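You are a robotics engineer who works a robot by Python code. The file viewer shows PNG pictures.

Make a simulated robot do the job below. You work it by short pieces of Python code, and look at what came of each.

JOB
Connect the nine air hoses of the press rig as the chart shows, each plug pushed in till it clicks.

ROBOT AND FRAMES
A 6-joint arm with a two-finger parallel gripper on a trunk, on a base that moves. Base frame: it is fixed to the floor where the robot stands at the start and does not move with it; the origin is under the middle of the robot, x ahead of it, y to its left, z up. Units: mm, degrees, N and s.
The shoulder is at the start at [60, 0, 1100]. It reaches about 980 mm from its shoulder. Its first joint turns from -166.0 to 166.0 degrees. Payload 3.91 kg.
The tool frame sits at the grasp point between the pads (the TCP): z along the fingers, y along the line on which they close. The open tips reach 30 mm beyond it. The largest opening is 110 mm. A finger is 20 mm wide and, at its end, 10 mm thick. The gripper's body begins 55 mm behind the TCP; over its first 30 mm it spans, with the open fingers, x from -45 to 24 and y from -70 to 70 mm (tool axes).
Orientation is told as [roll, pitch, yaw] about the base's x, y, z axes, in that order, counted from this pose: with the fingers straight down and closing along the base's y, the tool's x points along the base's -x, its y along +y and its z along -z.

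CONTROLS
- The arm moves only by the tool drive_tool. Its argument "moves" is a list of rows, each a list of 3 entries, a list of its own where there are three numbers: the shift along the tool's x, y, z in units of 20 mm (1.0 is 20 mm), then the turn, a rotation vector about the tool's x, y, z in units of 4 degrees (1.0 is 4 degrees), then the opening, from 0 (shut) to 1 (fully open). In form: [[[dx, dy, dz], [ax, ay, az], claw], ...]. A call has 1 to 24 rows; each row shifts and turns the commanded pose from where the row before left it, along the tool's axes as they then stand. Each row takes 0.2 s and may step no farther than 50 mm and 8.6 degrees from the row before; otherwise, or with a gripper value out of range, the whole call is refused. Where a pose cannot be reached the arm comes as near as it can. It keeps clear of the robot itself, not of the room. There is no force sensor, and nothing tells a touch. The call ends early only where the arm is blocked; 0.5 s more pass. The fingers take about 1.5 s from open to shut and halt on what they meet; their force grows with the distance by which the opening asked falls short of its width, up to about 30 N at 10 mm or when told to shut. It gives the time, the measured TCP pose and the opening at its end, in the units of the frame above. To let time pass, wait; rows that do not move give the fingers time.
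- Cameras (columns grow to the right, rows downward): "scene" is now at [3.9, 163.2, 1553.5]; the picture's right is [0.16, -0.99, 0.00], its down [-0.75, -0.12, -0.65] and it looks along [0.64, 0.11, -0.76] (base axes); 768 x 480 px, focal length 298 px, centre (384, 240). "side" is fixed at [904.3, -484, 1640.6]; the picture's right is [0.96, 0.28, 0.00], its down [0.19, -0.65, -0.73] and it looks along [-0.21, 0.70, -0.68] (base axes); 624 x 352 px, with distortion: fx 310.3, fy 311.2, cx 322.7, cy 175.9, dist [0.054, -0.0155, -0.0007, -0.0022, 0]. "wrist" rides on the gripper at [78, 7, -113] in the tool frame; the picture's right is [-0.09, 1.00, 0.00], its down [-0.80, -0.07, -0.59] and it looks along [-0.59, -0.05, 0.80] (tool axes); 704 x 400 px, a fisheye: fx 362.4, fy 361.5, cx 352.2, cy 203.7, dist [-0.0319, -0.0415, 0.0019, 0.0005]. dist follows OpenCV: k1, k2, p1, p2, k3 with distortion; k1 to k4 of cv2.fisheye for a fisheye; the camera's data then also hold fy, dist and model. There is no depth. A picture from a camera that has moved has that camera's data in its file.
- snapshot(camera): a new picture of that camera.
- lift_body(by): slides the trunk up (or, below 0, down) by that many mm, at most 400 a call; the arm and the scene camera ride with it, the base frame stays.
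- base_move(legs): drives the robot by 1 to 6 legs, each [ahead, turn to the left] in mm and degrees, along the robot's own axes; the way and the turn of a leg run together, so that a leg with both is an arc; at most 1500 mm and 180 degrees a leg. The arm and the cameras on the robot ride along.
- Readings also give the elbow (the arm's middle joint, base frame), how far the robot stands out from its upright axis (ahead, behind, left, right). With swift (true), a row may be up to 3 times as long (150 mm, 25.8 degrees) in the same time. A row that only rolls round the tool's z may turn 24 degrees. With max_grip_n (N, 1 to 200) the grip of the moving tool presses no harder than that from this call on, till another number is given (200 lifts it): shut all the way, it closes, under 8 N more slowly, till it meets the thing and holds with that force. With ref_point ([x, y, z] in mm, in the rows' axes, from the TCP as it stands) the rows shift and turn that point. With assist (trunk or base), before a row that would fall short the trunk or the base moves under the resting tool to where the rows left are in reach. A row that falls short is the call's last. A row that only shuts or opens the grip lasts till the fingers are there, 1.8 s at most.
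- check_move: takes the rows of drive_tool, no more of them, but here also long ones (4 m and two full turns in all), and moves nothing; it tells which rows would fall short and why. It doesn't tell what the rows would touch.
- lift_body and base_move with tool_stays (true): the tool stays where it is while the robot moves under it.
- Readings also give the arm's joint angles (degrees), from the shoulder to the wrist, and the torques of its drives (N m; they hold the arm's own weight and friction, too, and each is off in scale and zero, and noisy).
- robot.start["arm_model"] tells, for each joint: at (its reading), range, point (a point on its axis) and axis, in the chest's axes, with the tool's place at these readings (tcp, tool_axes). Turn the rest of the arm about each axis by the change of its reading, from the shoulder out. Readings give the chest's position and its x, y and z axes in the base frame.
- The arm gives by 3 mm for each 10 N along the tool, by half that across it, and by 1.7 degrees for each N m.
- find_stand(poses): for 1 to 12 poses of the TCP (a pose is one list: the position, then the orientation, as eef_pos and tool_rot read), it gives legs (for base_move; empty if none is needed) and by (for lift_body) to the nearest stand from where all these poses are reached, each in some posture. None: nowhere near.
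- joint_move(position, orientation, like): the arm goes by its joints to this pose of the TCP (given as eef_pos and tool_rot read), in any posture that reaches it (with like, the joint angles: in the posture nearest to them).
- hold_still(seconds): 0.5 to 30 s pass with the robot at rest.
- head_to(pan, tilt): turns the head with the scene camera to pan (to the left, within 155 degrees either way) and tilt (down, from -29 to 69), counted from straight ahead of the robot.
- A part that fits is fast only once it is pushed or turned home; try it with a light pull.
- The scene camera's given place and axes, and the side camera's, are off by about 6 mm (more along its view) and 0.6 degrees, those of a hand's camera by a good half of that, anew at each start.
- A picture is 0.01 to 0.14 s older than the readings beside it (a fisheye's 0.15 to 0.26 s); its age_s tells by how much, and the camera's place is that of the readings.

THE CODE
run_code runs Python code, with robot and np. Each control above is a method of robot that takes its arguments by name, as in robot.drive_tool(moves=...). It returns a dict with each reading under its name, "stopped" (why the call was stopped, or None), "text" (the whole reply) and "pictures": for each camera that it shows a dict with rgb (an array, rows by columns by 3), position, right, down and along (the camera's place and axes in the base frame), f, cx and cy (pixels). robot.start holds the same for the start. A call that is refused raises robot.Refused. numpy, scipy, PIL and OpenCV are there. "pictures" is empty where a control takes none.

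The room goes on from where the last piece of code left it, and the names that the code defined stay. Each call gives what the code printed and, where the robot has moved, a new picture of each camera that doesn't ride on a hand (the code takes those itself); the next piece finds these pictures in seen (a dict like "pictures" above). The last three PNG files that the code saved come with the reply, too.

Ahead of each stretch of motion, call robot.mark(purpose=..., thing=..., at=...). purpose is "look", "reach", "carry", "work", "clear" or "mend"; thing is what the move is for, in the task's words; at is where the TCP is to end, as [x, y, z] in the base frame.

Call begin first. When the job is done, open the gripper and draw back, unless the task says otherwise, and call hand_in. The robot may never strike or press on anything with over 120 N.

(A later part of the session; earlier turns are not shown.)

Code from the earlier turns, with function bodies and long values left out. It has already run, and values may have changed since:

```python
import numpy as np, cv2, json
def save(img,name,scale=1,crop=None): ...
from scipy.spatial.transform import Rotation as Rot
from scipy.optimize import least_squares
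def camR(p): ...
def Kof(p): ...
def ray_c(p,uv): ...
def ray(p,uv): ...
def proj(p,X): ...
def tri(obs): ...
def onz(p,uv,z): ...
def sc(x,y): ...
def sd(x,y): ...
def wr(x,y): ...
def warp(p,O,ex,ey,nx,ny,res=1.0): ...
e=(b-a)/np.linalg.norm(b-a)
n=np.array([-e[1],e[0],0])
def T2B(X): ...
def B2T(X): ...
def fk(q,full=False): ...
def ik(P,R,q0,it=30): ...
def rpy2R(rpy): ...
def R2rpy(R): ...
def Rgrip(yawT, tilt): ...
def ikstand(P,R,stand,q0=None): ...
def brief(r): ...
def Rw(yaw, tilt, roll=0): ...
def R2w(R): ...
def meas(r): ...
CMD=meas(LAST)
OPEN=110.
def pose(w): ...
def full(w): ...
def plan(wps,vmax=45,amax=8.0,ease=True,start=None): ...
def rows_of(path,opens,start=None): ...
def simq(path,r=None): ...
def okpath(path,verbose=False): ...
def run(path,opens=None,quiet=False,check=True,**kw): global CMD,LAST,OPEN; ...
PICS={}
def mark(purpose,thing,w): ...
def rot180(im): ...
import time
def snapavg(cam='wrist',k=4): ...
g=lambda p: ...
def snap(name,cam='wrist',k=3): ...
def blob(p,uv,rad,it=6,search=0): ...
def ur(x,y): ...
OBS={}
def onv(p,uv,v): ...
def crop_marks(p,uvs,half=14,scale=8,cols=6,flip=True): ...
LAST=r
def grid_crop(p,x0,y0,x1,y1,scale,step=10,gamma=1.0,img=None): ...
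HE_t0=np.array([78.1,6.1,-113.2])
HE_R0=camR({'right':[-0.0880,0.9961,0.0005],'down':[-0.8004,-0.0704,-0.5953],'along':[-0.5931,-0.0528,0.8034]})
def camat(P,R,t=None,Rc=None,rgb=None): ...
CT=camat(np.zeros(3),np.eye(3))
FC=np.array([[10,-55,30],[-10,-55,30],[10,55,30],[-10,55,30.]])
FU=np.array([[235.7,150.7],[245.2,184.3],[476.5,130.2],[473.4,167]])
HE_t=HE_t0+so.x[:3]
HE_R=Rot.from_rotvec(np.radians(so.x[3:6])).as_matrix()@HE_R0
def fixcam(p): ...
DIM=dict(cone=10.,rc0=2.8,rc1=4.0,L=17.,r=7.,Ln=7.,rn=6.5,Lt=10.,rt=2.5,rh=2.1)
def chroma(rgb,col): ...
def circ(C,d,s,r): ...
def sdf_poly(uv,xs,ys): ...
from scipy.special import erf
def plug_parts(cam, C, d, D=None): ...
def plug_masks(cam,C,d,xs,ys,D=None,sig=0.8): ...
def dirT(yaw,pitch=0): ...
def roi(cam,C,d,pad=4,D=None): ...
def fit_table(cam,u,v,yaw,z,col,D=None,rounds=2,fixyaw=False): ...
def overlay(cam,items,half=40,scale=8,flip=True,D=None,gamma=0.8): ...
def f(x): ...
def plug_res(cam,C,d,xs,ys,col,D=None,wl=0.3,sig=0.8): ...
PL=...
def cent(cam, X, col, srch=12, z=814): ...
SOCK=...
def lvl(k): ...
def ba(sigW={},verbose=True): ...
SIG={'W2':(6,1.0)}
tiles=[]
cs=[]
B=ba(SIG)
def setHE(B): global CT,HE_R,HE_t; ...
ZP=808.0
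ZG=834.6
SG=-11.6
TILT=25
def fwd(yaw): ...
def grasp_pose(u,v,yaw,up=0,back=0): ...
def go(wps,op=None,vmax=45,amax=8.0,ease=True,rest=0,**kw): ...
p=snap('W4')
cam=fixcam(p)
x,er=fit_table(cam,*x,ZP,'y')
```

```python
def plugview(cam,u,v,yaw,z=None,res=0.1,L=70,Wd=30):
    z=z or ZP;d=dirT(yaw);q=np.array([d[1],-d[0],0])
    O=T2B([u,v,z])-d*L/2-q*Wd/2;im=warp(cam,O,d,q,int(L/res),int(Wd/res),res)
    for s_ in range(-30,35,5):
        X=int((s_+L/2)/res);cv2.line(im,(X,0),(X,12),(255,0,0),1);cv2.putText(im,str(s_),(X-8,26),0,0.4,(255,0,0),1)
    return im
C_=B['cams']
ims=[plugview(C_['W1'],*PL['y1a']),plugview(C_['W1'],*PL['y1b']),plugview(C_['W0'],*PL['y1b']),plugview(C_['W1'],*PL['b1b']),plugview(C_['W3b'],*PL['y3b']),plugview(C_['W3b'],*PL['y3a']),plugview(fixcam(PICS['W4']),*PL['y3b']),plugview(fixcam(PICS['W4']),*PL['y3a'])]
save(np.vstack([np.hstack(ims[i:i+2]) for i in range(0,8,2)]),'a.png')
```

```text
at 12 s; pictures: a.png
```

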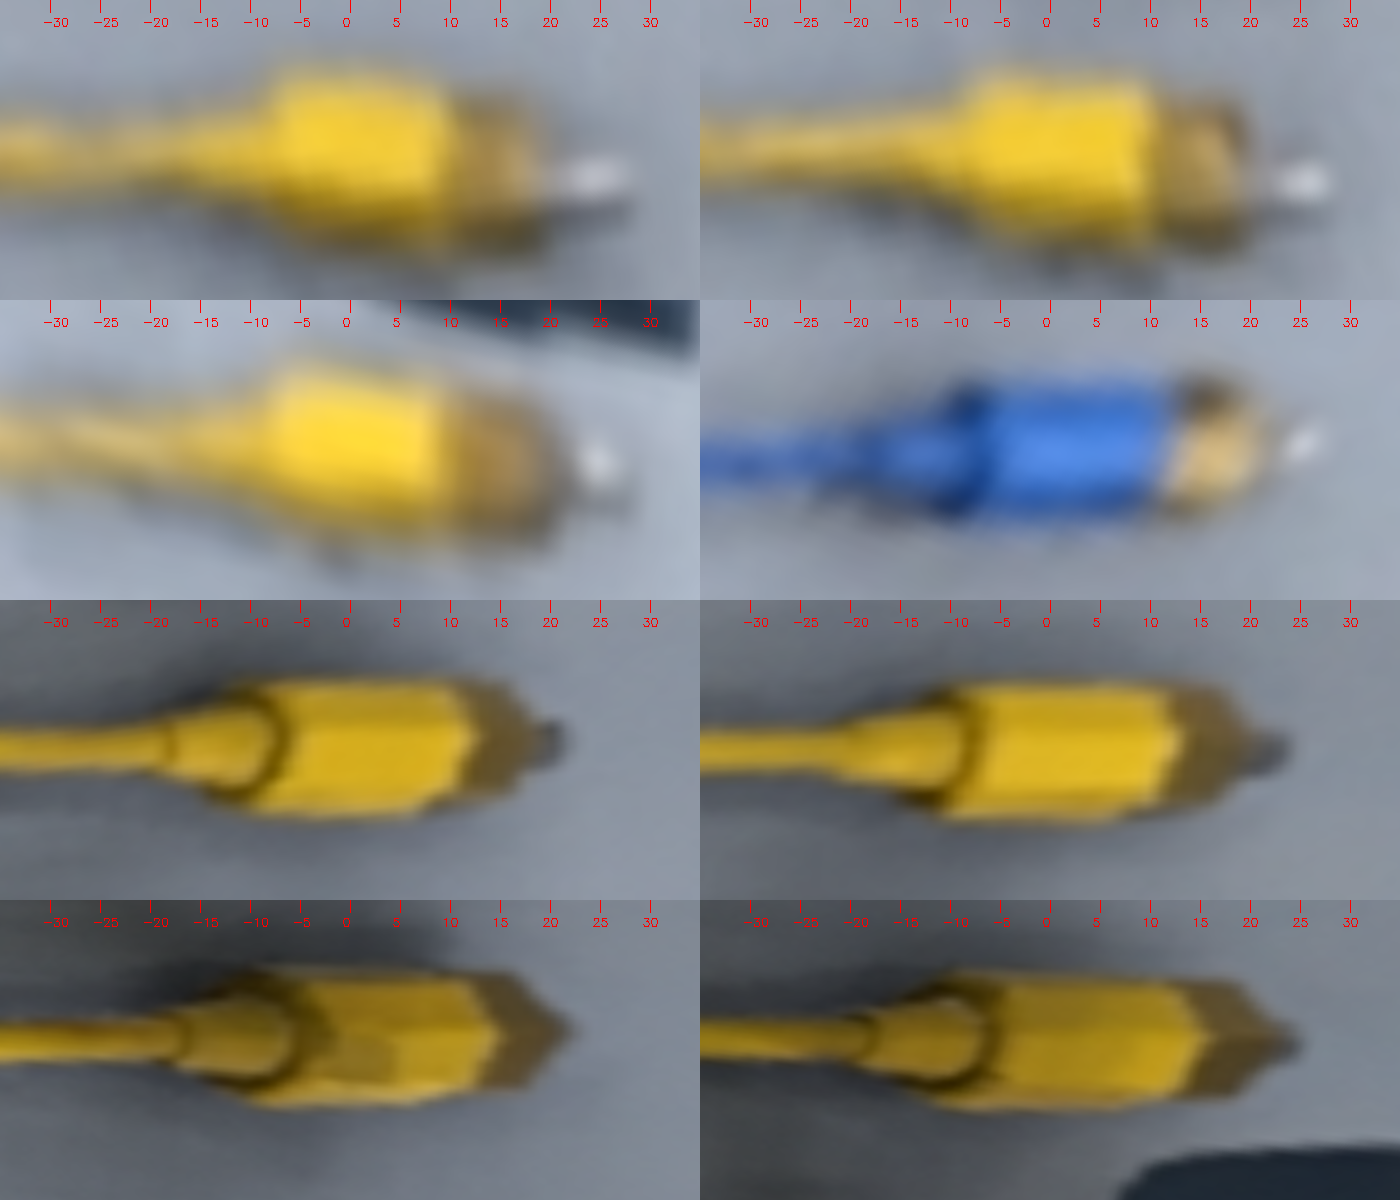

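```python
C_['W4']=fixcam(PICS['W4'])
jobs={'y3b':['W2','W3b','W4','D0','S3'],'y3a':['W2','W3b','W4','D0','S3'],'y1a':['W1','S3','D0','S0'],'y1b':['W1','W0','S3','D0','S0'],'ra':['W2','W3b','W4','S0','D0'],'rb':['W2','W3b','W4','S0','D0'],'y4a':['W2','W3b','W4','D0'],'y2a':['W2','S3','D0'],'b1b':['W1','W0','S3','D0']}
DIM.update(cone=9,rc0=2.6,rc1=3.9,L=18,r=6.4,Ln=9,rn=5.9,Lt=8,rt=2.4)
keys=['cone','L','r','Ln','rn','Lt']
X0={k:np.array([PL[k][0],PL[k][1],ZP,PL[k][2],-5.]) for k in jobs}
def fitk(k,x,D,rounds=2):
    for rd in range(rounds):
        ro={nm:roi(C_[nm],T2B(x[:3]),dirT(*x[3:5]),3,D) for nm in jobs[k]}
        f=lambda x: np.concatenate([plug_res(C_[nm],T2B(x[:3]),dirT(*x[3:5]),*ro[nm],k[0],D,wl=0.6,sig=0.7) for nm in jobs[k]])
        so=least_squares(f,x,x_scale=[1,1,1,4,4],max_nfev=20);x=so.x
    return x,ro
for it in range(2):
    RO={}
    for k in jobs: X0[k],RO[k]=fitk(k,X0[k],DIM)
    def f(y):
        D=dict(DIM);D.update(zip(keys,y))
        return np.concatenate([plug_res(C_[nm],T2B(X0[k][:3]),dirT(*X0[k][3:5]),*RO[k][nm],k[0],D,wl=0.6,sig=0.7) for k in jobs for nm in jobs[k]]+[(y-[DIM[k] for k in keys])*20])
    so=least_squares(f,[DIM[k] for k in keys],max_nfev=8);DIM.update(zip(keys,so.x));print({k:round(float(v),2) for k,v in DIM.items()})
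    for k in jobs: print(k,X0[k])
ims=[overlay(C_[nm],[(T2B(X0[k][:3]),dirT(*X0[k][3:5]))],h,int(200/h)) for k,nm,h in [('y3b','W2',20),('y3b','W3b',25),('y3b','W4',40),('y3b','D0',10),('y3a','W3b',25),('y3a','W4',40),('y1a','W1',20),('ra','W2',20),('ra','W3b',20),('ra','W4',20),('y4a','W3b',10),('y2a','W2',20)]]
save(np.vstack([np.hstack(ims[i:i+4]) for i in range(0,12,4)]),'a.png')
```

```text
{'cone': 8.8, 'rc0': 2.6, 'rc1': 3.9, 'L': 17.57, 'r': 5.98, 'Ln': 7.29, 'rn': 6.02, 'Lt': 8.0, 'rt': 2.4, 'rh': 2.1}
y3b [534.4  359.47 804.12 -24.54  -5.56]
y3a [500.28 378.07 803.25 -14.18  -0.53]
y1a [ 314.4   209.64  805.11 -103.4    -3.37]
y1b [ 301.57  169.74  805.05 -103.91   -3.77]
ra [798.23 358.7  804.58 -68.59   2.25]
rb [813.43 320.   804.47 -68.39   1.66]
y4a [956.13 436.07 805.13  84.9   -3.2 ]
y2a [254.   369.59 805.48  59.45  -8.6 ]
b1b [609.46  99.68 804.32 -77.76   2.04]
{'cone': 8.66, 'rc0': 2.6, 'rc1': 3.9, 'L': 17.07, 'r': 5.91, 'Ln': 6.82, 'rn': 5.92, 'Lt': 7.25, 'rt': 2.4, 'rh': 2.1}
y3b [534.28 358.97 804.97 -24.62  -4.35]
y3a [500.19 376.93 804.71 -14.29   1.24]
y1a [ 315.04  209.16  805.65 -104.33   -1.94]
y1b [ 302.22  169.17  805.81 -105.49   -1.13]
ra [798.14 358.63 804.87 -68.68   3.38]
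rb [813.41 320.   804.64 -68.25   2.25]
y4a [955.75 436.07 805.27  83.94  -3.91]
y2a [254.46 369.08 805.98  61.84  -4.59]
b1b [610.05  99.81 804.44 -79.09   6.14]
at 12 s; pictures: a.png
```

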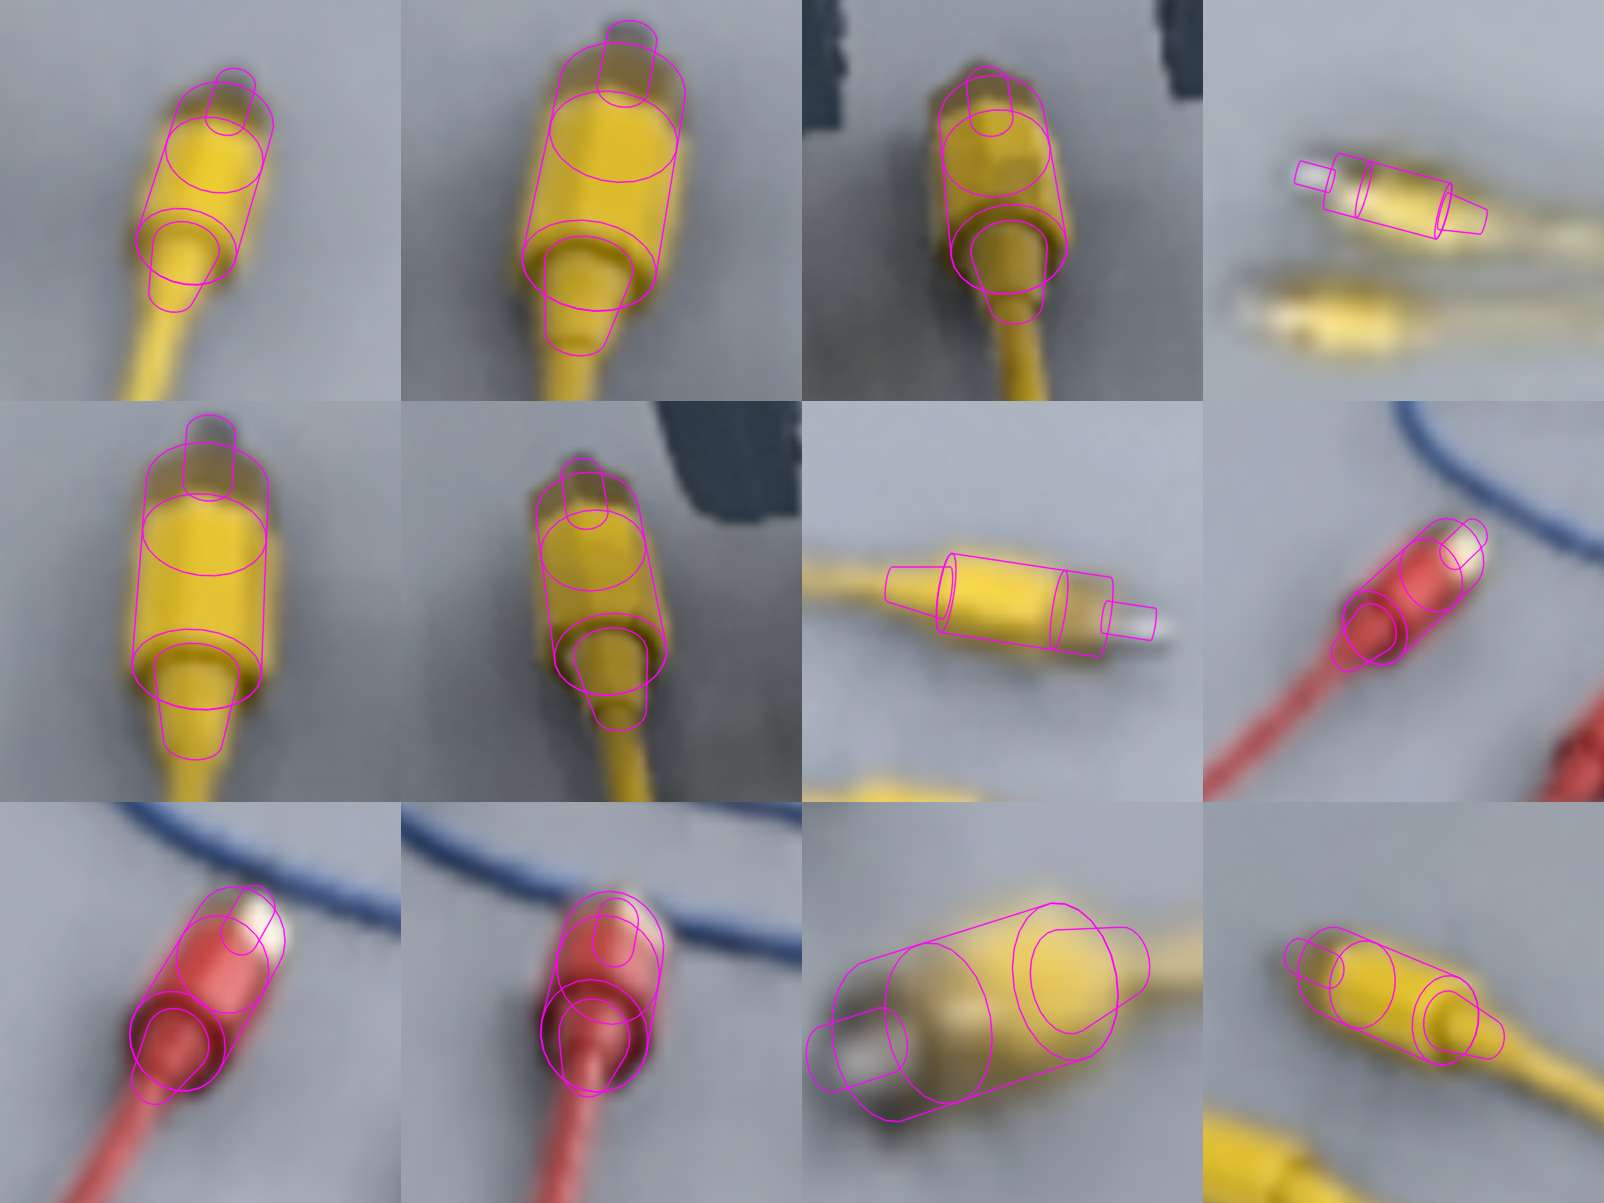

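```python
for k in ['PRf','CLf']:
    OBS[('W4',k)]=blob(PICS['W4'],proj(C_['W4'],T2B(B['S'][k])),3.0 if k=='PRf' else 2.2,search=2);print(k,OBS[('W4',k)]-proj(C_['W4'],T2B(B['S'][k])))
# height at which the red and blue hoses coincide in pairs of pictures
for col,box in [('r',(640,790,230,350)),('b',(600,860,170,235))]:
  for pair in [('W4','S0'),('W3b','S0'),('W2','S0'),('W4','D0'),('W3b','D0'),('W4','W2'),('S0','D0')]:
    sc_=[];zs=np.arange(792,812,1.0)
    for z in zs:
        ims=[np.clip(cv2.GaussianBlur(chroma(warp(C_[nm],T2B([box[0],box[3],z]),e,-n,box[1]-box[0],box[3]-box[2]),col),(0,0),1.5)-30,0,None) for nm in pair]
        sc_.append((ims[0]*ims[1]).sum()/np.sqrt((ims[0]**2).sum()*(ims[1]**2).sum()+1e-9))
    i=int(np.argmax(sc_));print(col,pair,zs[i],round(max(sc_),2),round(min(sc_),2))
```

```text
PRf [0.4  1.29]
CLf [0.18 1.51]
r ('W4', 'S0') 800.0 0.47 0.0
r ('W3b', 'S0') 800.0 0.52 0.0
r ('W2', 'S0') 800.0 0.5 0.17
r ('W4', 'D0') 799.0 0.33 0.01
r ('W3b', 'D0') 799.0 0.34 0.03
r ('W4', 'W2') 799.0 0.95 0.13
r ('S0', 'D0') 808.0 0.89 0.06
b ('W4', 'S0') 799.0 0.68 0.2
b ('W3b', 'S0') 801.0 0.72 0.4
b ('W2', 'S0') 800.0 0.85 0.76
b ('W4', 'D0') 801.0 0.63 0.45
b ('W3b', 'D0') 803.0 0.76 0.44
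b ('W4', 'W2') 799.0 0.79 0.12
b ('S0', 'D0') 802.0 0.96 0.27
at 12 s; pictures: none, as the robot has not moved
```

```python
ZP=805.0;ZG=831.0
DIM.update(cone=8.7,L=17.3,r=6.2,Ln=7.2,rn=6.0,Lt=7.5)
def cmdcam(p):
    P,R=pose(p['cmd']);return camat(P,R,rgb=p['rgb'])
x,er=fit_table(cmdcam(PICS['W4']),*PL['y3b'],ZP,'y');print(x,er)
G=grasp_pose(*x)
mark('reach','yellow hose, first plug',G)
path=plan([G],vmax=14);run(path+[G],[28]*len(path)+[0])
p=snap('W5');print(LAST['text'])
save(rot180(p['rgb']),'a.png',2);save(overlay(cmdcam(p),[(T2B([x[0],x[1],ZP]),dirT(x[2]))],45,10),'b.png')
```

```text
[534.7  359.33 -24.94] 9.814004558109506
t 13.7 cmd [529.81 348.81 831.   -24.94  25.     0.  ] meas-cmd [-0.91  0.95 -1.1  -0.03  0.    0.  ] w 12.8 tq [-0.87, -20.99, 0.08, -4.3, -0.14, -0.14, 0.04]
clock: 13.7
eef_pos: [643.8, 450.7, 829.9]
tool_rot: [0.0, -25.0, -0.7]
gripper_width: 12.8
joint angles: [-25.2, 30.4, 0.0, 111.6, -43.4, 28.3, 87.2]
joint torques: [-0.87, -20.99, 0.08, -4.3, -0.14, -0.14, 0.04]
elbow: [386.7, 255.7, 1284.9]
joints allow a turn about the tool's z of: [80.0, -260.0]
trunk travel left (down, up): [-385.0, 225.0]
robot x, y, heading: [183.3, 53.5, 24.3]
stands out: [610.0, 260.0, 268.0, 263.0]
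chest position: [183.1, 50.9, 959.2]
chest axes: [[0.9111, 0.4123, -0.0001], [-0.4123, 0.9111, 0.0], [0.0001, 0.0001, 1.0]]
head pan, tilt: [-5.9, 39.9]
at 14 s; pictures: scene, side, a.png, b.png
```

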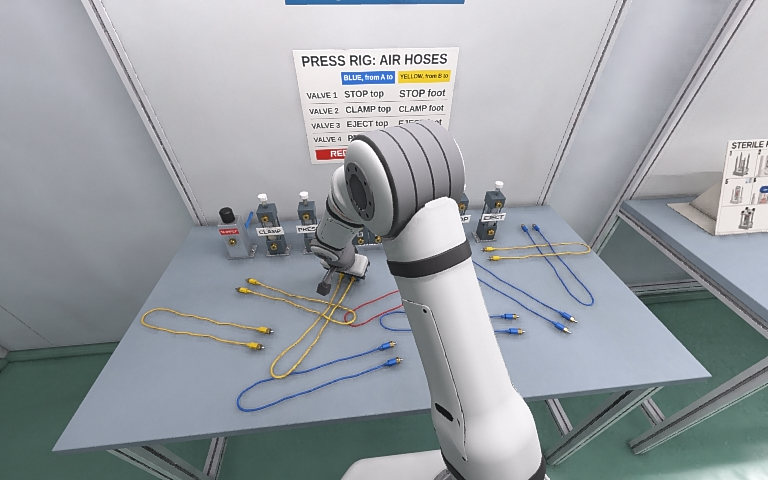

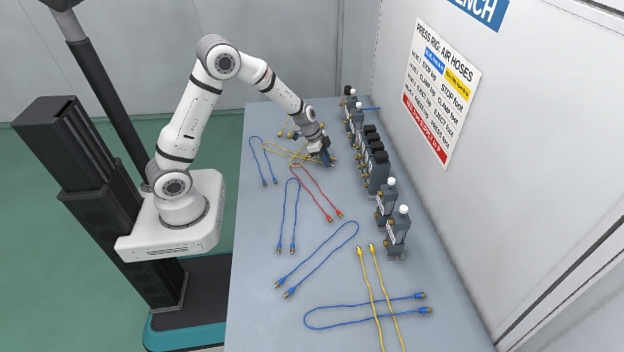

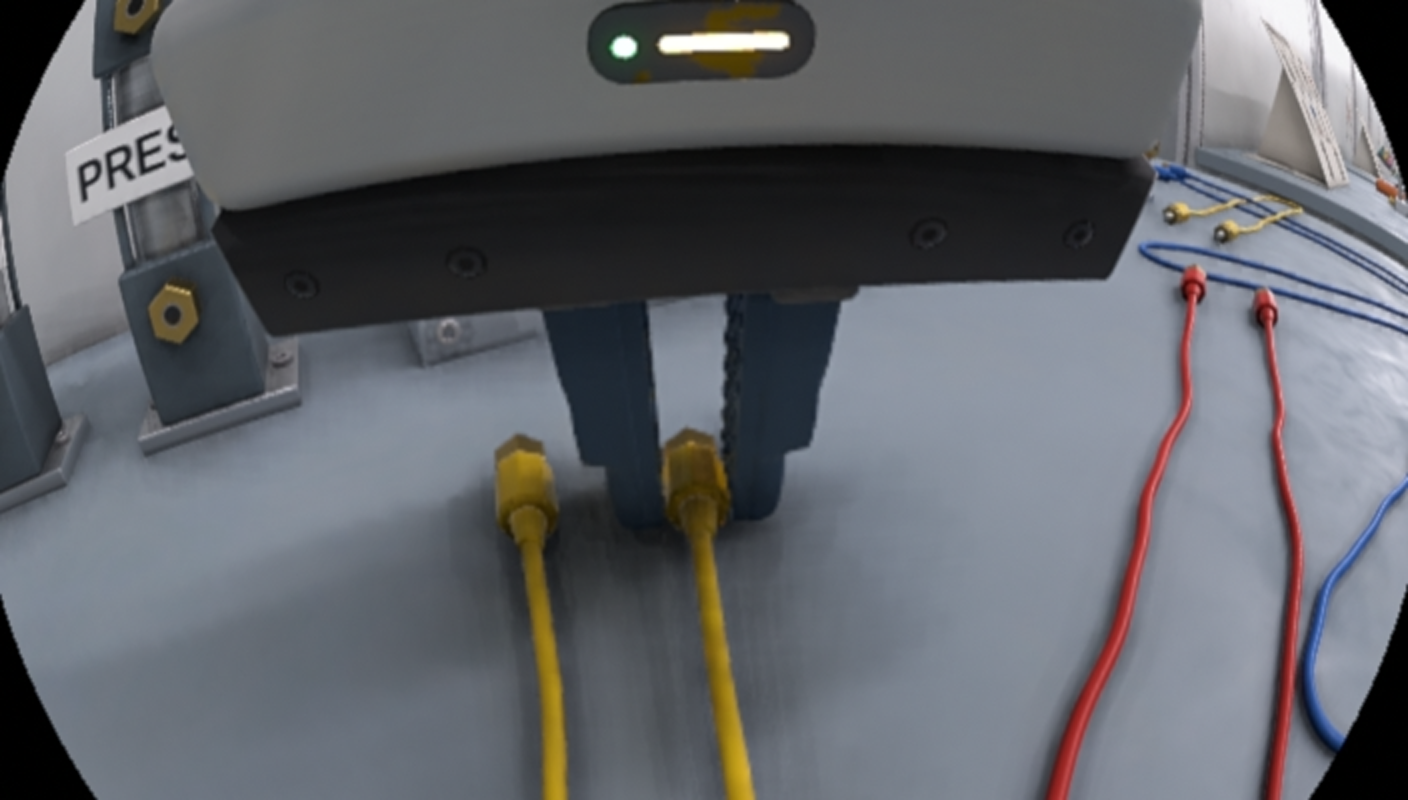

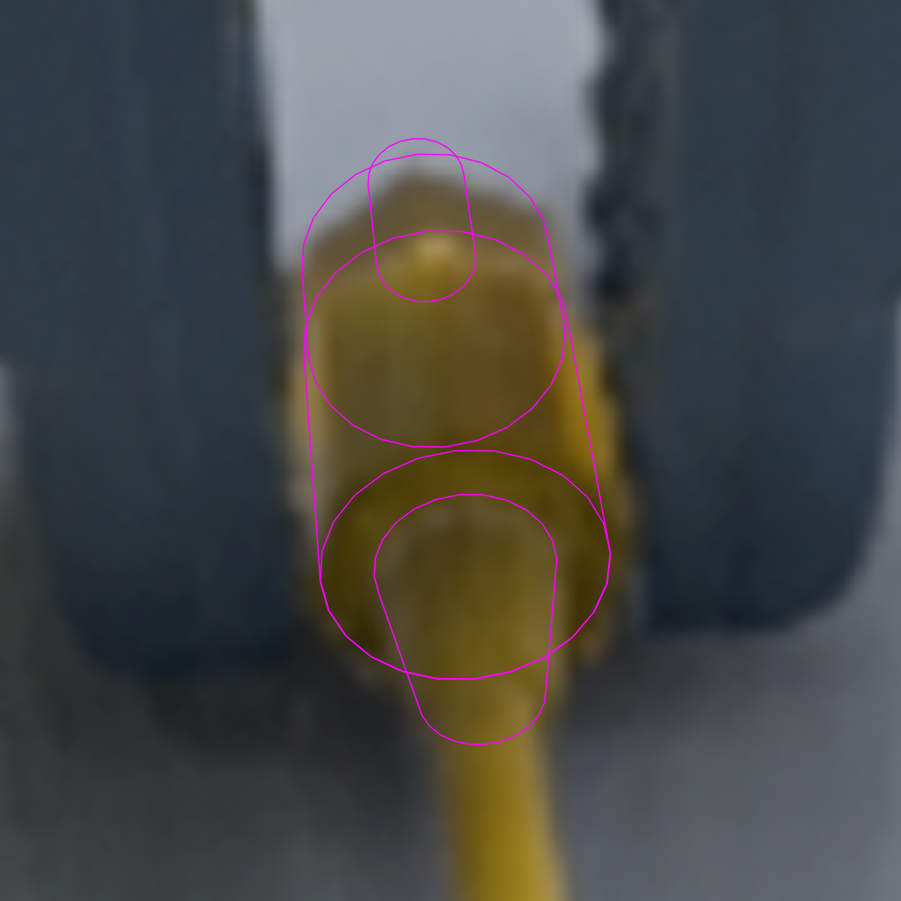

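```python
def ring(C,d,s,r,N,roll):
    e1=np.cross(d,[0,0,1.]) if abs(d[2])<0.95 else np.cross(d,[0,1.,0])
    e1/=np.linalg.norm(e1);e2=np.cross(e1,d);a_=np.radians(roll)+np.arange(N)*2*np.pi/N
    return C+s*d+r*(np.outer(np.cos(a_),e2)+np.outer(np.sin(a_),e1))
D2=dict(cone=8.7,rc0=2.8,rc1=4.0,L=17.3,r=7.0,Ln=7.5,rn=6.6,Lt=7.5,rt=2.5,rh=2.1,dn=0.,NB=8)
def solids(C,d,roll,D,rolln=None):
    h=D['L']/2;rolln=roll+D['dn'] if rolln is None else rolln
    return [('tip',ring(C,d,h+D['Ln'],D['rt'],12,0),ring(C,d,h+D['Ln']+D['Lt'],D['rt'],12,0)),
     ('nut',ring(C,d,h,D['rn'],6,rolln),ring(C,d,h+D['Ln'],D['rn'],6,rolln)),
     ('body',ring(C,d,-h,D['r'],D['NB'],roll),ring(C,d,h,D['r'],D['NB'],roll)),
     ('cone',ring(C,d,-h-D['cone'],D['rc0'],12,0),ring(C,d,-h,D['rc1'],12,0)),
     ('hose',ring(C,d,-h-D['cone']-8,D['rh'],12,0),ring(C,d,-h-D['cone'],D['rh'],12,0))]
def soft(uv,xs,ys,sig):
    if cv2.contourArea(cv2.convexHull(uv.astype(np.float32)))<1e-3: return np.zeros(xs.shape)
    return 0.5-0.5*erf(sdf_poly(uv,xs,ys)/(sig*1.414))
def masks2(cam,C,d,roll,xs,ys,D,sig=0.7,rolln=None):
    S=solids(C,d,roll,D,rolln);uvs=proj(cam,np.vstack([np.vstack(s_[1:]) for s_ in S]));i=0;parts=[]
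    for nm,a_,b_ in S:
        N=len(a_);parts.append((nm,a_,b_,uvs[i:i+N],uvs[i+N:i+2*N]));i+=2*N
    behind=d@(C-cam['position'])>0
    if behind: parts=parts[::-1]
    rest=np.ones(xs.shape);cols=[];o=cam['position']
    for nm,a_,b_,ua,ub in parts:
        m=soft(np.vstack([ua,ub]),xs,ys,sig);vis=m*rest;rest=rest*(1-m)
        if nm in('body','nut'):
            fs=[soft(ua if behind else ub,xs,ys,sig)];N=len(a_);cen=(a_.mean(0)+b_.mean(0))/2
            for j in range(N):
                k=(j+1)%N;mid=(a_[j]+a_[k]+b_[j]+b_[k])/4;nr=(mid-cen)/np.linalg.norm(mid-cen);cs_=nr@(o-mid)/np.linalg.norm(o-mid)
                fs.append(soft(np.array([ua[j],ua[k],ub[k],ub[j]]),xs,ys,sig)*min(1,cs_/0.15) if cs_>0 else np.zeros(xs.shape))
            fs=np.array(fs)+1e-6;fs/=fs.sum(0);cols+=[(nm,vis*f_) for f_ in fs]
        else: cols.append((nm,vis))
    return cols,rest
def res2(cam,C,d,roll,xs,ys,col,D,wl=0.6,sig=0.7,rolln=None,bgs=None):
    cols,rest=masks2(cam,C,d,roll,xs,ys,D,sig,rolln);gx=(xs-xs.mean())/10;gy=(ys-ys.mean())/10
    grp={}
    for nm,m in cols: grp[nm]=grp.get(nm,0)+m
    big=list(grp.values())+[rest,rest*gx,rest*gy,rest*gx*gx/4,rest*gy*gy/4,rest*gx*gy/4,grp['body']*gy]
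    if bgs is not None: big+=[rest*b_ for b_ in bgs]
    small=[m for nm,m in cols if nm in('body','nut')]
    A=np.stack(big+small,1);lam=np.r_[np.full(len(big),0.02),np.full(len(small),1.0)]
    px=cam['rgb'][ys,xs].astype(float);Y=np.c_[chroma(px,col),wl*px.mean(1)]
    co=np.linalg.solve(A.T@A+np.diag(lam),A.T@Y)
    return np.r_[(A@co-Y).ravel(),(np.sqrt(lam)[:,None]*co).ravel()]
def overlay2(cam,C,d,roll,D,half=40,scale=8,gamma=0.7,rolln=None,pts=()):
    c=proj(cam,C);M=np.array([[scale,0,half*scale-c[0]*scale],[0,scale,half*scale-c[1]*scale]],float)
    t=cv2.warpAffine((255*(cam['rgb']/255.)**gamma).astype(np.uint8),M,(2*half*scale+1,2*half*scale+1),flags=cv2.INTER_CUBIC)
    for nm,a_,b_ in solids(C,d,roll,D,rolln)[:4]:
        q=(proj(cam,np.vstack([a_,b_]))-c)*scale+half*scale
        cv2.polylines(t,[cv2.convexHull(np.round(q*16).astype(np.int32))],True,(255,0,255),1,cv2.LINE_AA,4)
        if nm=='body': cv2.polylines(t,[np.round(q[:len(a_)]*16).astype(np.int32)],True,(255,0,255),1,cv2.LINE_AA,4)
    for X in pts:
        q=(proj(cam,X)-c)*scale+half*scale;cv2.drawMarker(t,(int(round(q[0])),int(round(q[1]))),(0,255,0),cv2.MARKER_CROSS,14,1)
    return rot180(t)
for nm in ['W4','W5']: C_[nm]=cmdcam(PICS[nm])
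jobs={'y3b':['W2','W3b','W4'],'y3a':['W2','W3b','W4','W5'],'y1a':['W1'],'y1b':['W1']}
keys=['cone','L','r','Ln','rn','Lt','rc1']
idx=[(k,nm) for k in jobs for nm in jobs[k]]
base={k:np.r_[X0[k][:2],805,X0[k][3],-3,0,0] for k in jobs}
RO={(k,nm):roi(C_[nm],T2B(base[k][:3]),dirT(*base[k][3:5]),5) for k,nm in idx}
def shifted(cam,sh):
    c=dict(cam);c['cx']=cam['cx']+sh[0];c['cy']=cam['cy']+sh[1];return c
def f(x):
    D=dict(D2);D.update(zip(keys,x[:7]));Xp=dict(zip(jobs,x[7:7+7*len(jobs)].reshape(-1,7)));sh=x[7+7*len(jobs):].reshape(-1,2)
    out=[res2(shifted(C_[nm],s_),T2B(Xp[k][:3]),dirT(*Xp[k][3:5]),Xp[k][5],*RO[(k,nm)],'y',D,rolln=Xp[k][6]) for (k,nm),s_ in zip(idx,sh)]
    out+=[(x[:7]-[D2[k] for k in keys])*5,sh.ravel()*15,np.array([(Xp[k][2]-805)*30 for k in jobs]),np.array([Xp[k][4]*(10 if k[1]=='1' else 1) for k in jobs]),np.array([Xp[k][5:7]*0.2 for k in jobs]).ravel()]
    return np.concatenate(out)
x0=np.r_[[D2[k] for k in keys],np.concatenate([base[k] for k in jobs]),np.zeros(2*len(idx))]
t0=time.time();so=least_squares(f,x0,x_scale=np.r_[np.ones(7),np.tile([1,1,1,4,4,10,10],len(jobs)),np.ones(2*len(idx))],max_nfev=14);print(time.time()-t0)
x=so.x;D=dict(D2);D.update(zip(keys,x[:7]));Xp=dict(zip(jobs,x[7:7+7*len(jobs)].reshape(-1,7)));sh=x[7+7*len(jobs):].reshape(-1,2)
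print({k:round(float(v),2) for k,v in D.items()});print(Xp);print(sh.T)
hs={'W2':20,'W3b':25,'W4':40,'W5':40,'W1':20}
ims=[overlay2(shifted(C_[nm],s_),T2B(Xp[k][:3]),dirT(*Xp[k][3:5]),Xp[k][5],D,hs[nm],int(200/hs[nm]),rolln=Xp[k][6]) for (k,nm),s_ in zip(idx,sh)]
save(np.vstack([np.hstack(ims[i:i+3]) for i in range(0,9,3)]),'a.png')
```

```text
67.61416864395142
{'cone': 7.41, 'rc0': 2.8, 'rc1': 3.3, 'L': 16.86, 'r': 6.46, 'Ln': 6.24, 'rn': 6.59, 'Lt': 6.84, 'rt': 2.5, 'rh': 2.1, 'dn': 0.0, 'NB': 8.0}
{'y3b': array([534.69, 359.54, 804.32, -24.58,  -0.45,  -2.52,  -8.92]), 'y3a': array([500.53, 377.87, 803.89, -14.89,   4.71,   1.06,  -4.01]), 'y1a': array([ 315.16,  207.35,  805.25, -104.6 ,   -1.82,    4.98,   -0.39]), 'y1b': array([ 302.6 ,  167.13,  805.36, -104.45,   -2.56,   -1.34,   -4.9 ])}
[[ 0.49  0.57  0.07  0.04  0.29 -0.68 -0.45  0.25  0.4 ]
 [-0.73 -1.03  0.02 -0.59 -1.19  0.01 -0.82  0.9   1.17]]
at 14 s; pictures: a.png
```

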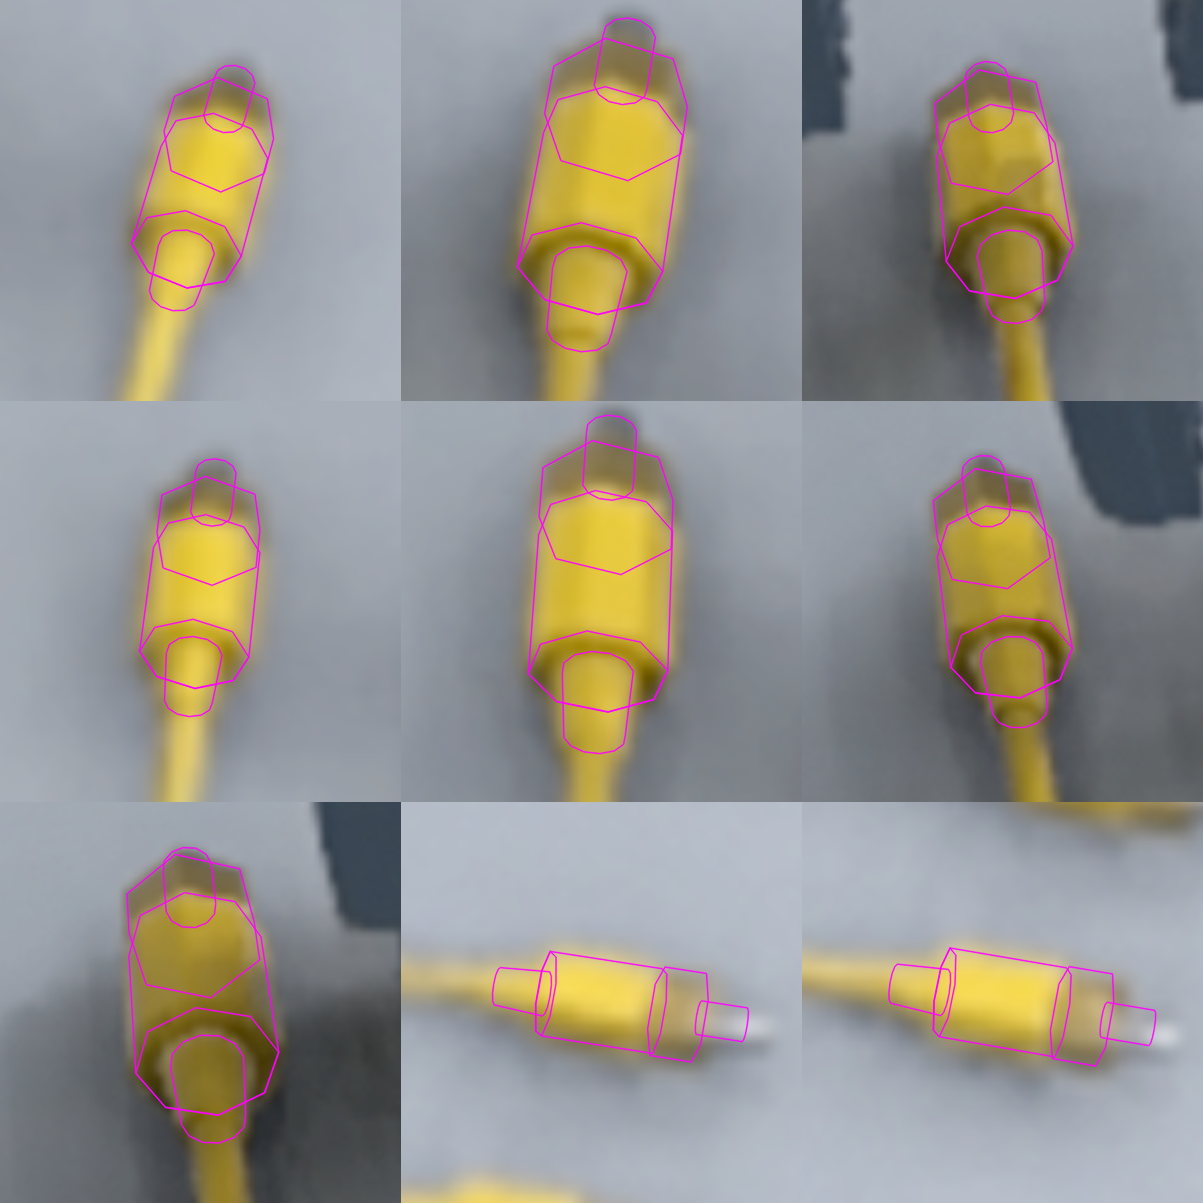

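```python
SK={k:np.array(v) for k,v in B['S'].items()}
HOLD=np.array([0,11.7,-26.5]);TIPL=24.5;RY=0.3
def at_sock(k,gap,du=0,dz=0,tilt=25,hold=None):
    h=HOLD if hold is None else hold
    P=SK[k]-(h[1]+TIPL+gap)*fwd(RY)+np.array([du-h[0],0,dz-h[2]]);return np.r_[P,RY,tilt,0]
mark('carry','yellow hose, plug to valve 4 port B',at_sock('4B',0))
r=go([CMD+[6,3,32,3,0,0],[640,375,895,-8,25],at_sock('4B',32,-4,6),at_sock('4B',12)],vmax=35,rest=2)
p=snap('I1');cam=cmdcam(p)
def show_insert(p,k,name='b.png'):
    cam=cmdcam(p);w_=p['cmd'];C=T2B(w_[:3]+HOLD[1]*fwd(w_[3])+[HOLD[0],0,HOLD[2]])
    save(overlay2(cam,C,dirT(w_[3]),0,D2,60,8,pts=[T2B(SK[k])]),name)
D2.update(cone=8,rc0=2.7,rc1=3.6,L=17.5,r=6.9,Ln=7.5,rn=6.6,Lt=8)
save(rot180(p['rgb']),'a.png',2);show_insert(p,'4B')
```

```text
t 16.0 cmd [714.35 414.84 872.12   0.3   25.     0.  ] meas-cmd [ 0.26  1.8  -0.12  0.03  0.    0.  ] w 12.8 tq [-0.96, -22.27, 0.09, -4.88, -0.04, -0.49, 0.04]
at 16 s; pictures: scene, side, a.png, b.png
```

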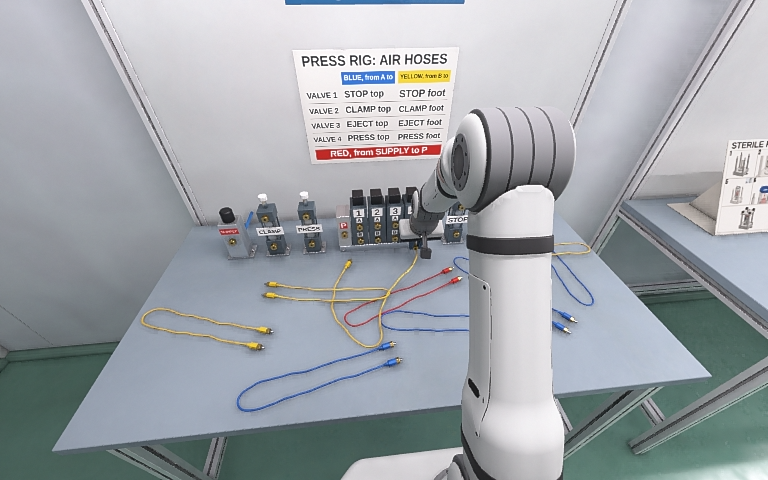

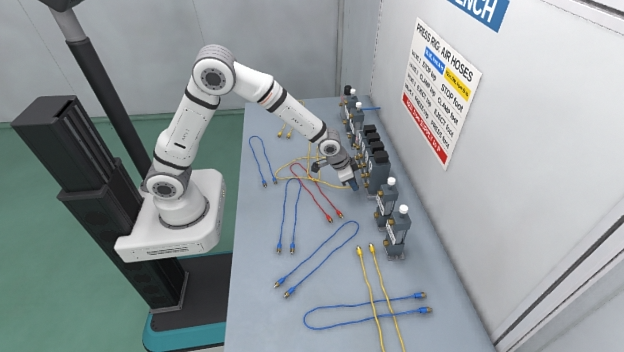

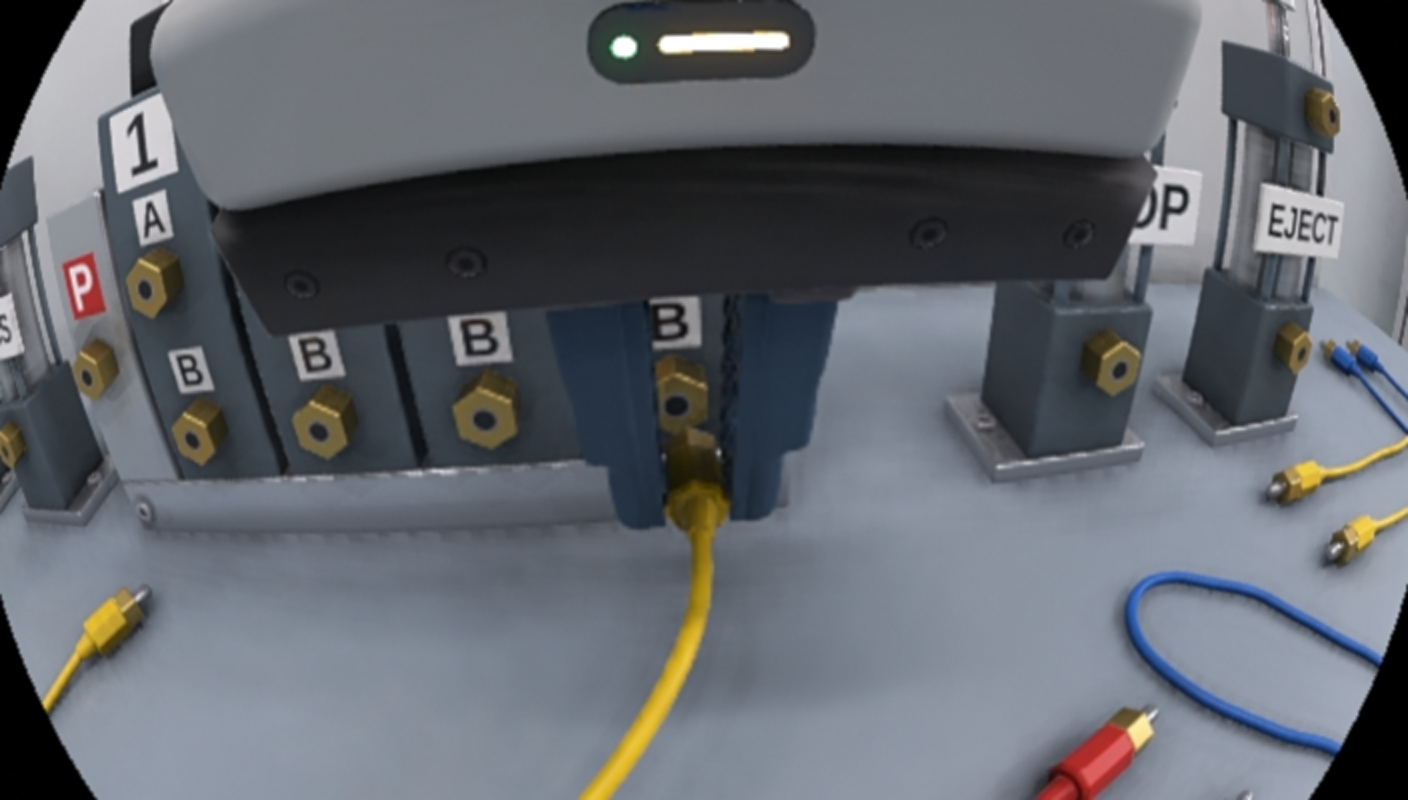

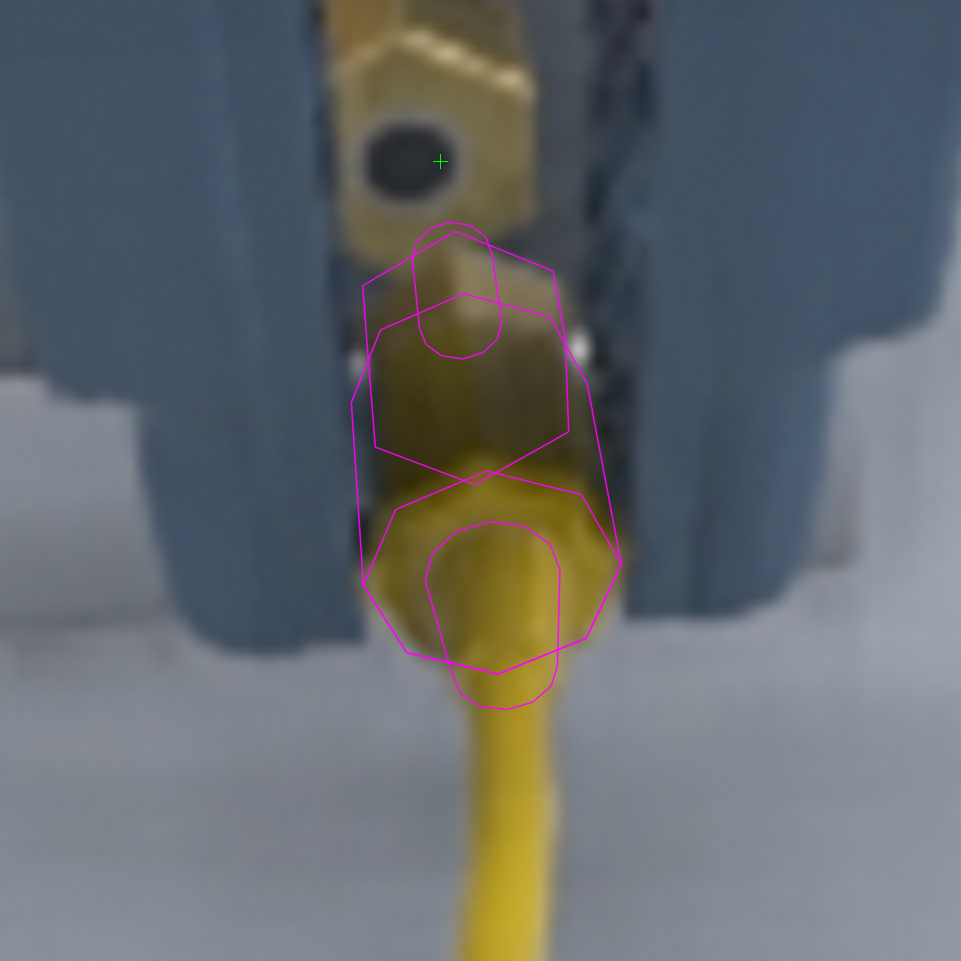

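```python
def bore(cam,X,search=5,rad=None):
    # sub-pixel middle of a socket's bore, found on a front view of the socket's face
    res=0.2;N=61+int(search*10);O=T2B(np.array(X)+[-res*(N-1)/2,0,res*(N-1)/2])
    im=warp(cam,O,e,[0,0,-1],N,N,res)[:,:,0].astype(np.float32)
    sm=cv2.GaussianBlur(im,(0,0),8)-cv2.GaussianBlur(im,(0,0),22);yy,xx=np.mgrid[0:N,0:N];c=(N-1)/2
    sm[np.hypot(xx-c,yy-c)*res>search]=999;j,i=np.unravel_index(sm.argmin(),sm.shape);i=float(i);j=float(j)
    for _ in range(8):
        d=np.hypot(xx-i,yy-j)*res;rg=im[(d>4.2)&(d<5.6)];ring_=np.median(rg);lo=np.median(im[d<1.2])
        wt=np.clip((lo+0.65*(ring_-lo)-im)/(0.3*(ring_-lo)+1e-6),0,1)*(d<4.3)
        if wt.sum()<10: return None
        i=(wt*xx).sum()/wt.sum();j=(wt*yy).sum()/wt.sum()
    r_=np.sqrt(wt.sum()/np.pi)*res
    return proj(cam,O+res*i*e+res*j*np.array([0,0,-1])),r_,(ring_-lo),np.percentile(rg,5)/ring_
def find_bores(nm,keys=None,show=True,search=4,cam=None):
    cam=cam or cmdcam(PICS[nm]);out={}
    for k in keys or SK:
        X=T2B(SK[k]);uv=proj(cam,X)
        if not(6<uv[0]<698 and 6<uv[1]<394): continue
        b_=bore(cam,SK[k],search)
        if b_ is None: continue
        if 2.3<b_[1]<3.7 and b_[2]>35 and b_[3]>0.55: out[k]=b_[0]
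        if show and b_[2]>25: print(k,b_[0]-uv,'r %.2f c %.0f q %.2f'%b_[1:],k in out)
    return out
o=find_bores('I1')
for k,v in o.items(): OBS[('WI1',k)]=v
PICS['WI1']=PICS['I1']
for nm in ['W4','W5','W3b']:
    print(nm)
    for k,v in find_bores(nm).items(): OBS[(nm,k)]=v
for k in list(OBS):
    if k[1] in PL and k[0] in('W3b',): pass
B=ba(SIG)
cam=B['cams']['WI1']
save(np.hstack([grid_crop(cam,20,95,90,170,9),grid_crop(cam,110,0,180,75,9),]),'a.png');save(grid_crop(cam,615,55,690,120,12),'b.png')
```

```text
P [ 2.01 -0.32] r 2.92 c 81 q 0.97 True
1B [ 2.7  -0.31] r 2.98 c 87 q 0.96 True
2B [ 3.54 -0.46] r 3.07 c 81 q 0.97 True
3B [ 4.   -0.35] r 3.12 c 78 q 0.96 True
4B [ 3.88 -0.34] r 3.03 c 56 q 0.50 False
1A [ 2.91 -0.61] r 3.02 c 86 q 0.98 True
STf [1.55 0.02] r 2.96 c 79 q 0.97 True
EJf [0.06 0.31] r 2.89 c 72 q 0.92 True
EJt [0.12 1.6 ] r 2.81 c 66 q 0.91 True
W4
PRf [-1.96  0.5 ] r 2.92 c 70 q 0.99 True
PRt [-0.99 -1.17] r 2.51 c 70 q 0.95 True
W5
PRf [-0.32 -0.03] r 3.05 c 74 q 0.97 True
W3b
CLf [-0.14 -1.3 ] r 2.97 c 75 q 0.93 True
CLt [ 0.27 -1.55] r 2.86 c 79 q 0.95 True
PRf [-1.17 -0.23] r 3.29 c 52 q 0.45 False
P [ 0.77 -0.62] r 2.84 c 81 q 0.96 True
1B [ 0.77 -0.42] r 2.77 c 82 q 0.94 True
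2B [ 0.78 -0.26] r 2.82 c 80 q 0.94 True
3B [ 0.91 -0.1 ] r 2.80 c 77 q 0.93 True
4B [0.1  0.12] r 3.05 c 60 q 0.47 False
STf [0.85 0.36] r 2.75 c 59 q 0.91 True
EJf [0.54 0.71] r 2.91 c 40 q 0.91 True
EJt [0.95 0.82] r 2.85 c 40 q 0.94 True
D0 18 rms 0.24 worst b3b 0.5 [-3.68  3.86 -4.71  0.   -0.56  0.14]
S0 26 rms 0.16 worst y1a 0.39 [-0.02 -0.01  0.1  -0.01  0.   -0.  ]
S1 10 rms 0.17 worst b2a 0.37 [ 0.02  0.06 -0.09  0.   -0.01  0.02]
S3 19 rms 0.11 worst y1b 0.27 [ 0.   -0.   -0.01 -0.    0.02 -0.01]
W0 6 rms 0.18 worst b1b 0.31 [ 0.11  0.05 -0.03  0.03 -0.03 -0.03]
W1 10 rms 0.2 worst b4a 0.39 [ 0.25 -0.09  0.25 -0.05 -0.01 -0.05]
W2 22 rms 0.15 worst b4a 0.44 [-5.36 -0.39  0.65 -0.3   0.47 -0.05]
W3b 18 rms 0.34 worst y3a 0.98 [-0.26  0.52  0.08 -0.06 -0.06  0.03]
W4 3 rms 0.18 worst PRt 0.3 [-0.41 -0.46 -0.32  0.01  0.06  0.05]
W5 1 rms 0.07 worst PRf 0.08 [-0.12  0.43  0.91  0.05 -0.02  0.02]
WI1 8 rms 0.04 worst EJt 0.08 [ 0.52 -0.5  -0.8  -0.    0.01 -0.02]
he [ 1.31 -1.01  0.77 -0.13 -0.1   0.24] [0.3  0.27 0.36 0.06 0.09 0.08]
scene [-3.63 -0.31  0.35 -0.29 -0.   -0.12]
zp,v0,sl [808.4  461.66   4.64] [0.82 0.74 1.93] zl [846.34 898.35 873.22 947.13] [0.55 0.54 0.57 0.48]
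{'SUP': [192.9, 459.7, 873.2], 'CLf': [302.5, 460.4, 846.4], 'CLt': [302.5, 460.2, 947.2], 'PRf': [412.4, 461.0, 846.3], 'PRt': [412.4, 460.7, 947.1], 'P': [511.3, 461.3, 873.2], '1B': [557.2, 461.4, 846.4], '2B': [609.2, 461.7, 846.4], '3B': [661.1, 461.9, 846.3], '4B': [713.0, 462.1, 846.4], '1A': [557.2, 461.4, 898.3], '2A': [609.2, 461.7, 898.3], '3A': [661.1, 462.0, 898.4], '4A': [713.0, 462.2, 898.4], 'STf': [851.8, 462.8, 846.3], 'STt': [851.8, 462.8, 947.1], 'EJf': [961.7, 463.3, 846.3], 'EJt': [961.7, 463.3, 947.1]}
{'b1a': [598.1, 138.1], 'b1b': [607.7, 98.5], 'b2a': [908.9, 188.7], 'b2b': [902.9, 147.5], 'b3a': [1052.9, 176.9], 'b3b': [1020.3, 150.8], 'b4a': [1113.0, 521.8], 'b4b': [1153.8, 521.5], 'ra': [796.5, 357.0], 'rb': [811.7, 318.6], 'y1a': [312.9, 209.0], 'y1b': [300.1, 169.2], 'y2a': [254.7, 368.4], 'y2b': [238.0, 338.1], 'y3a': [500.0, 374.9], 'y3b': [534.0, 357.5], 'y4a': [955.5, 433.6], 'y4b': [959.5, 392.3]}
at 16 s; pictures: a.png, b.png
```

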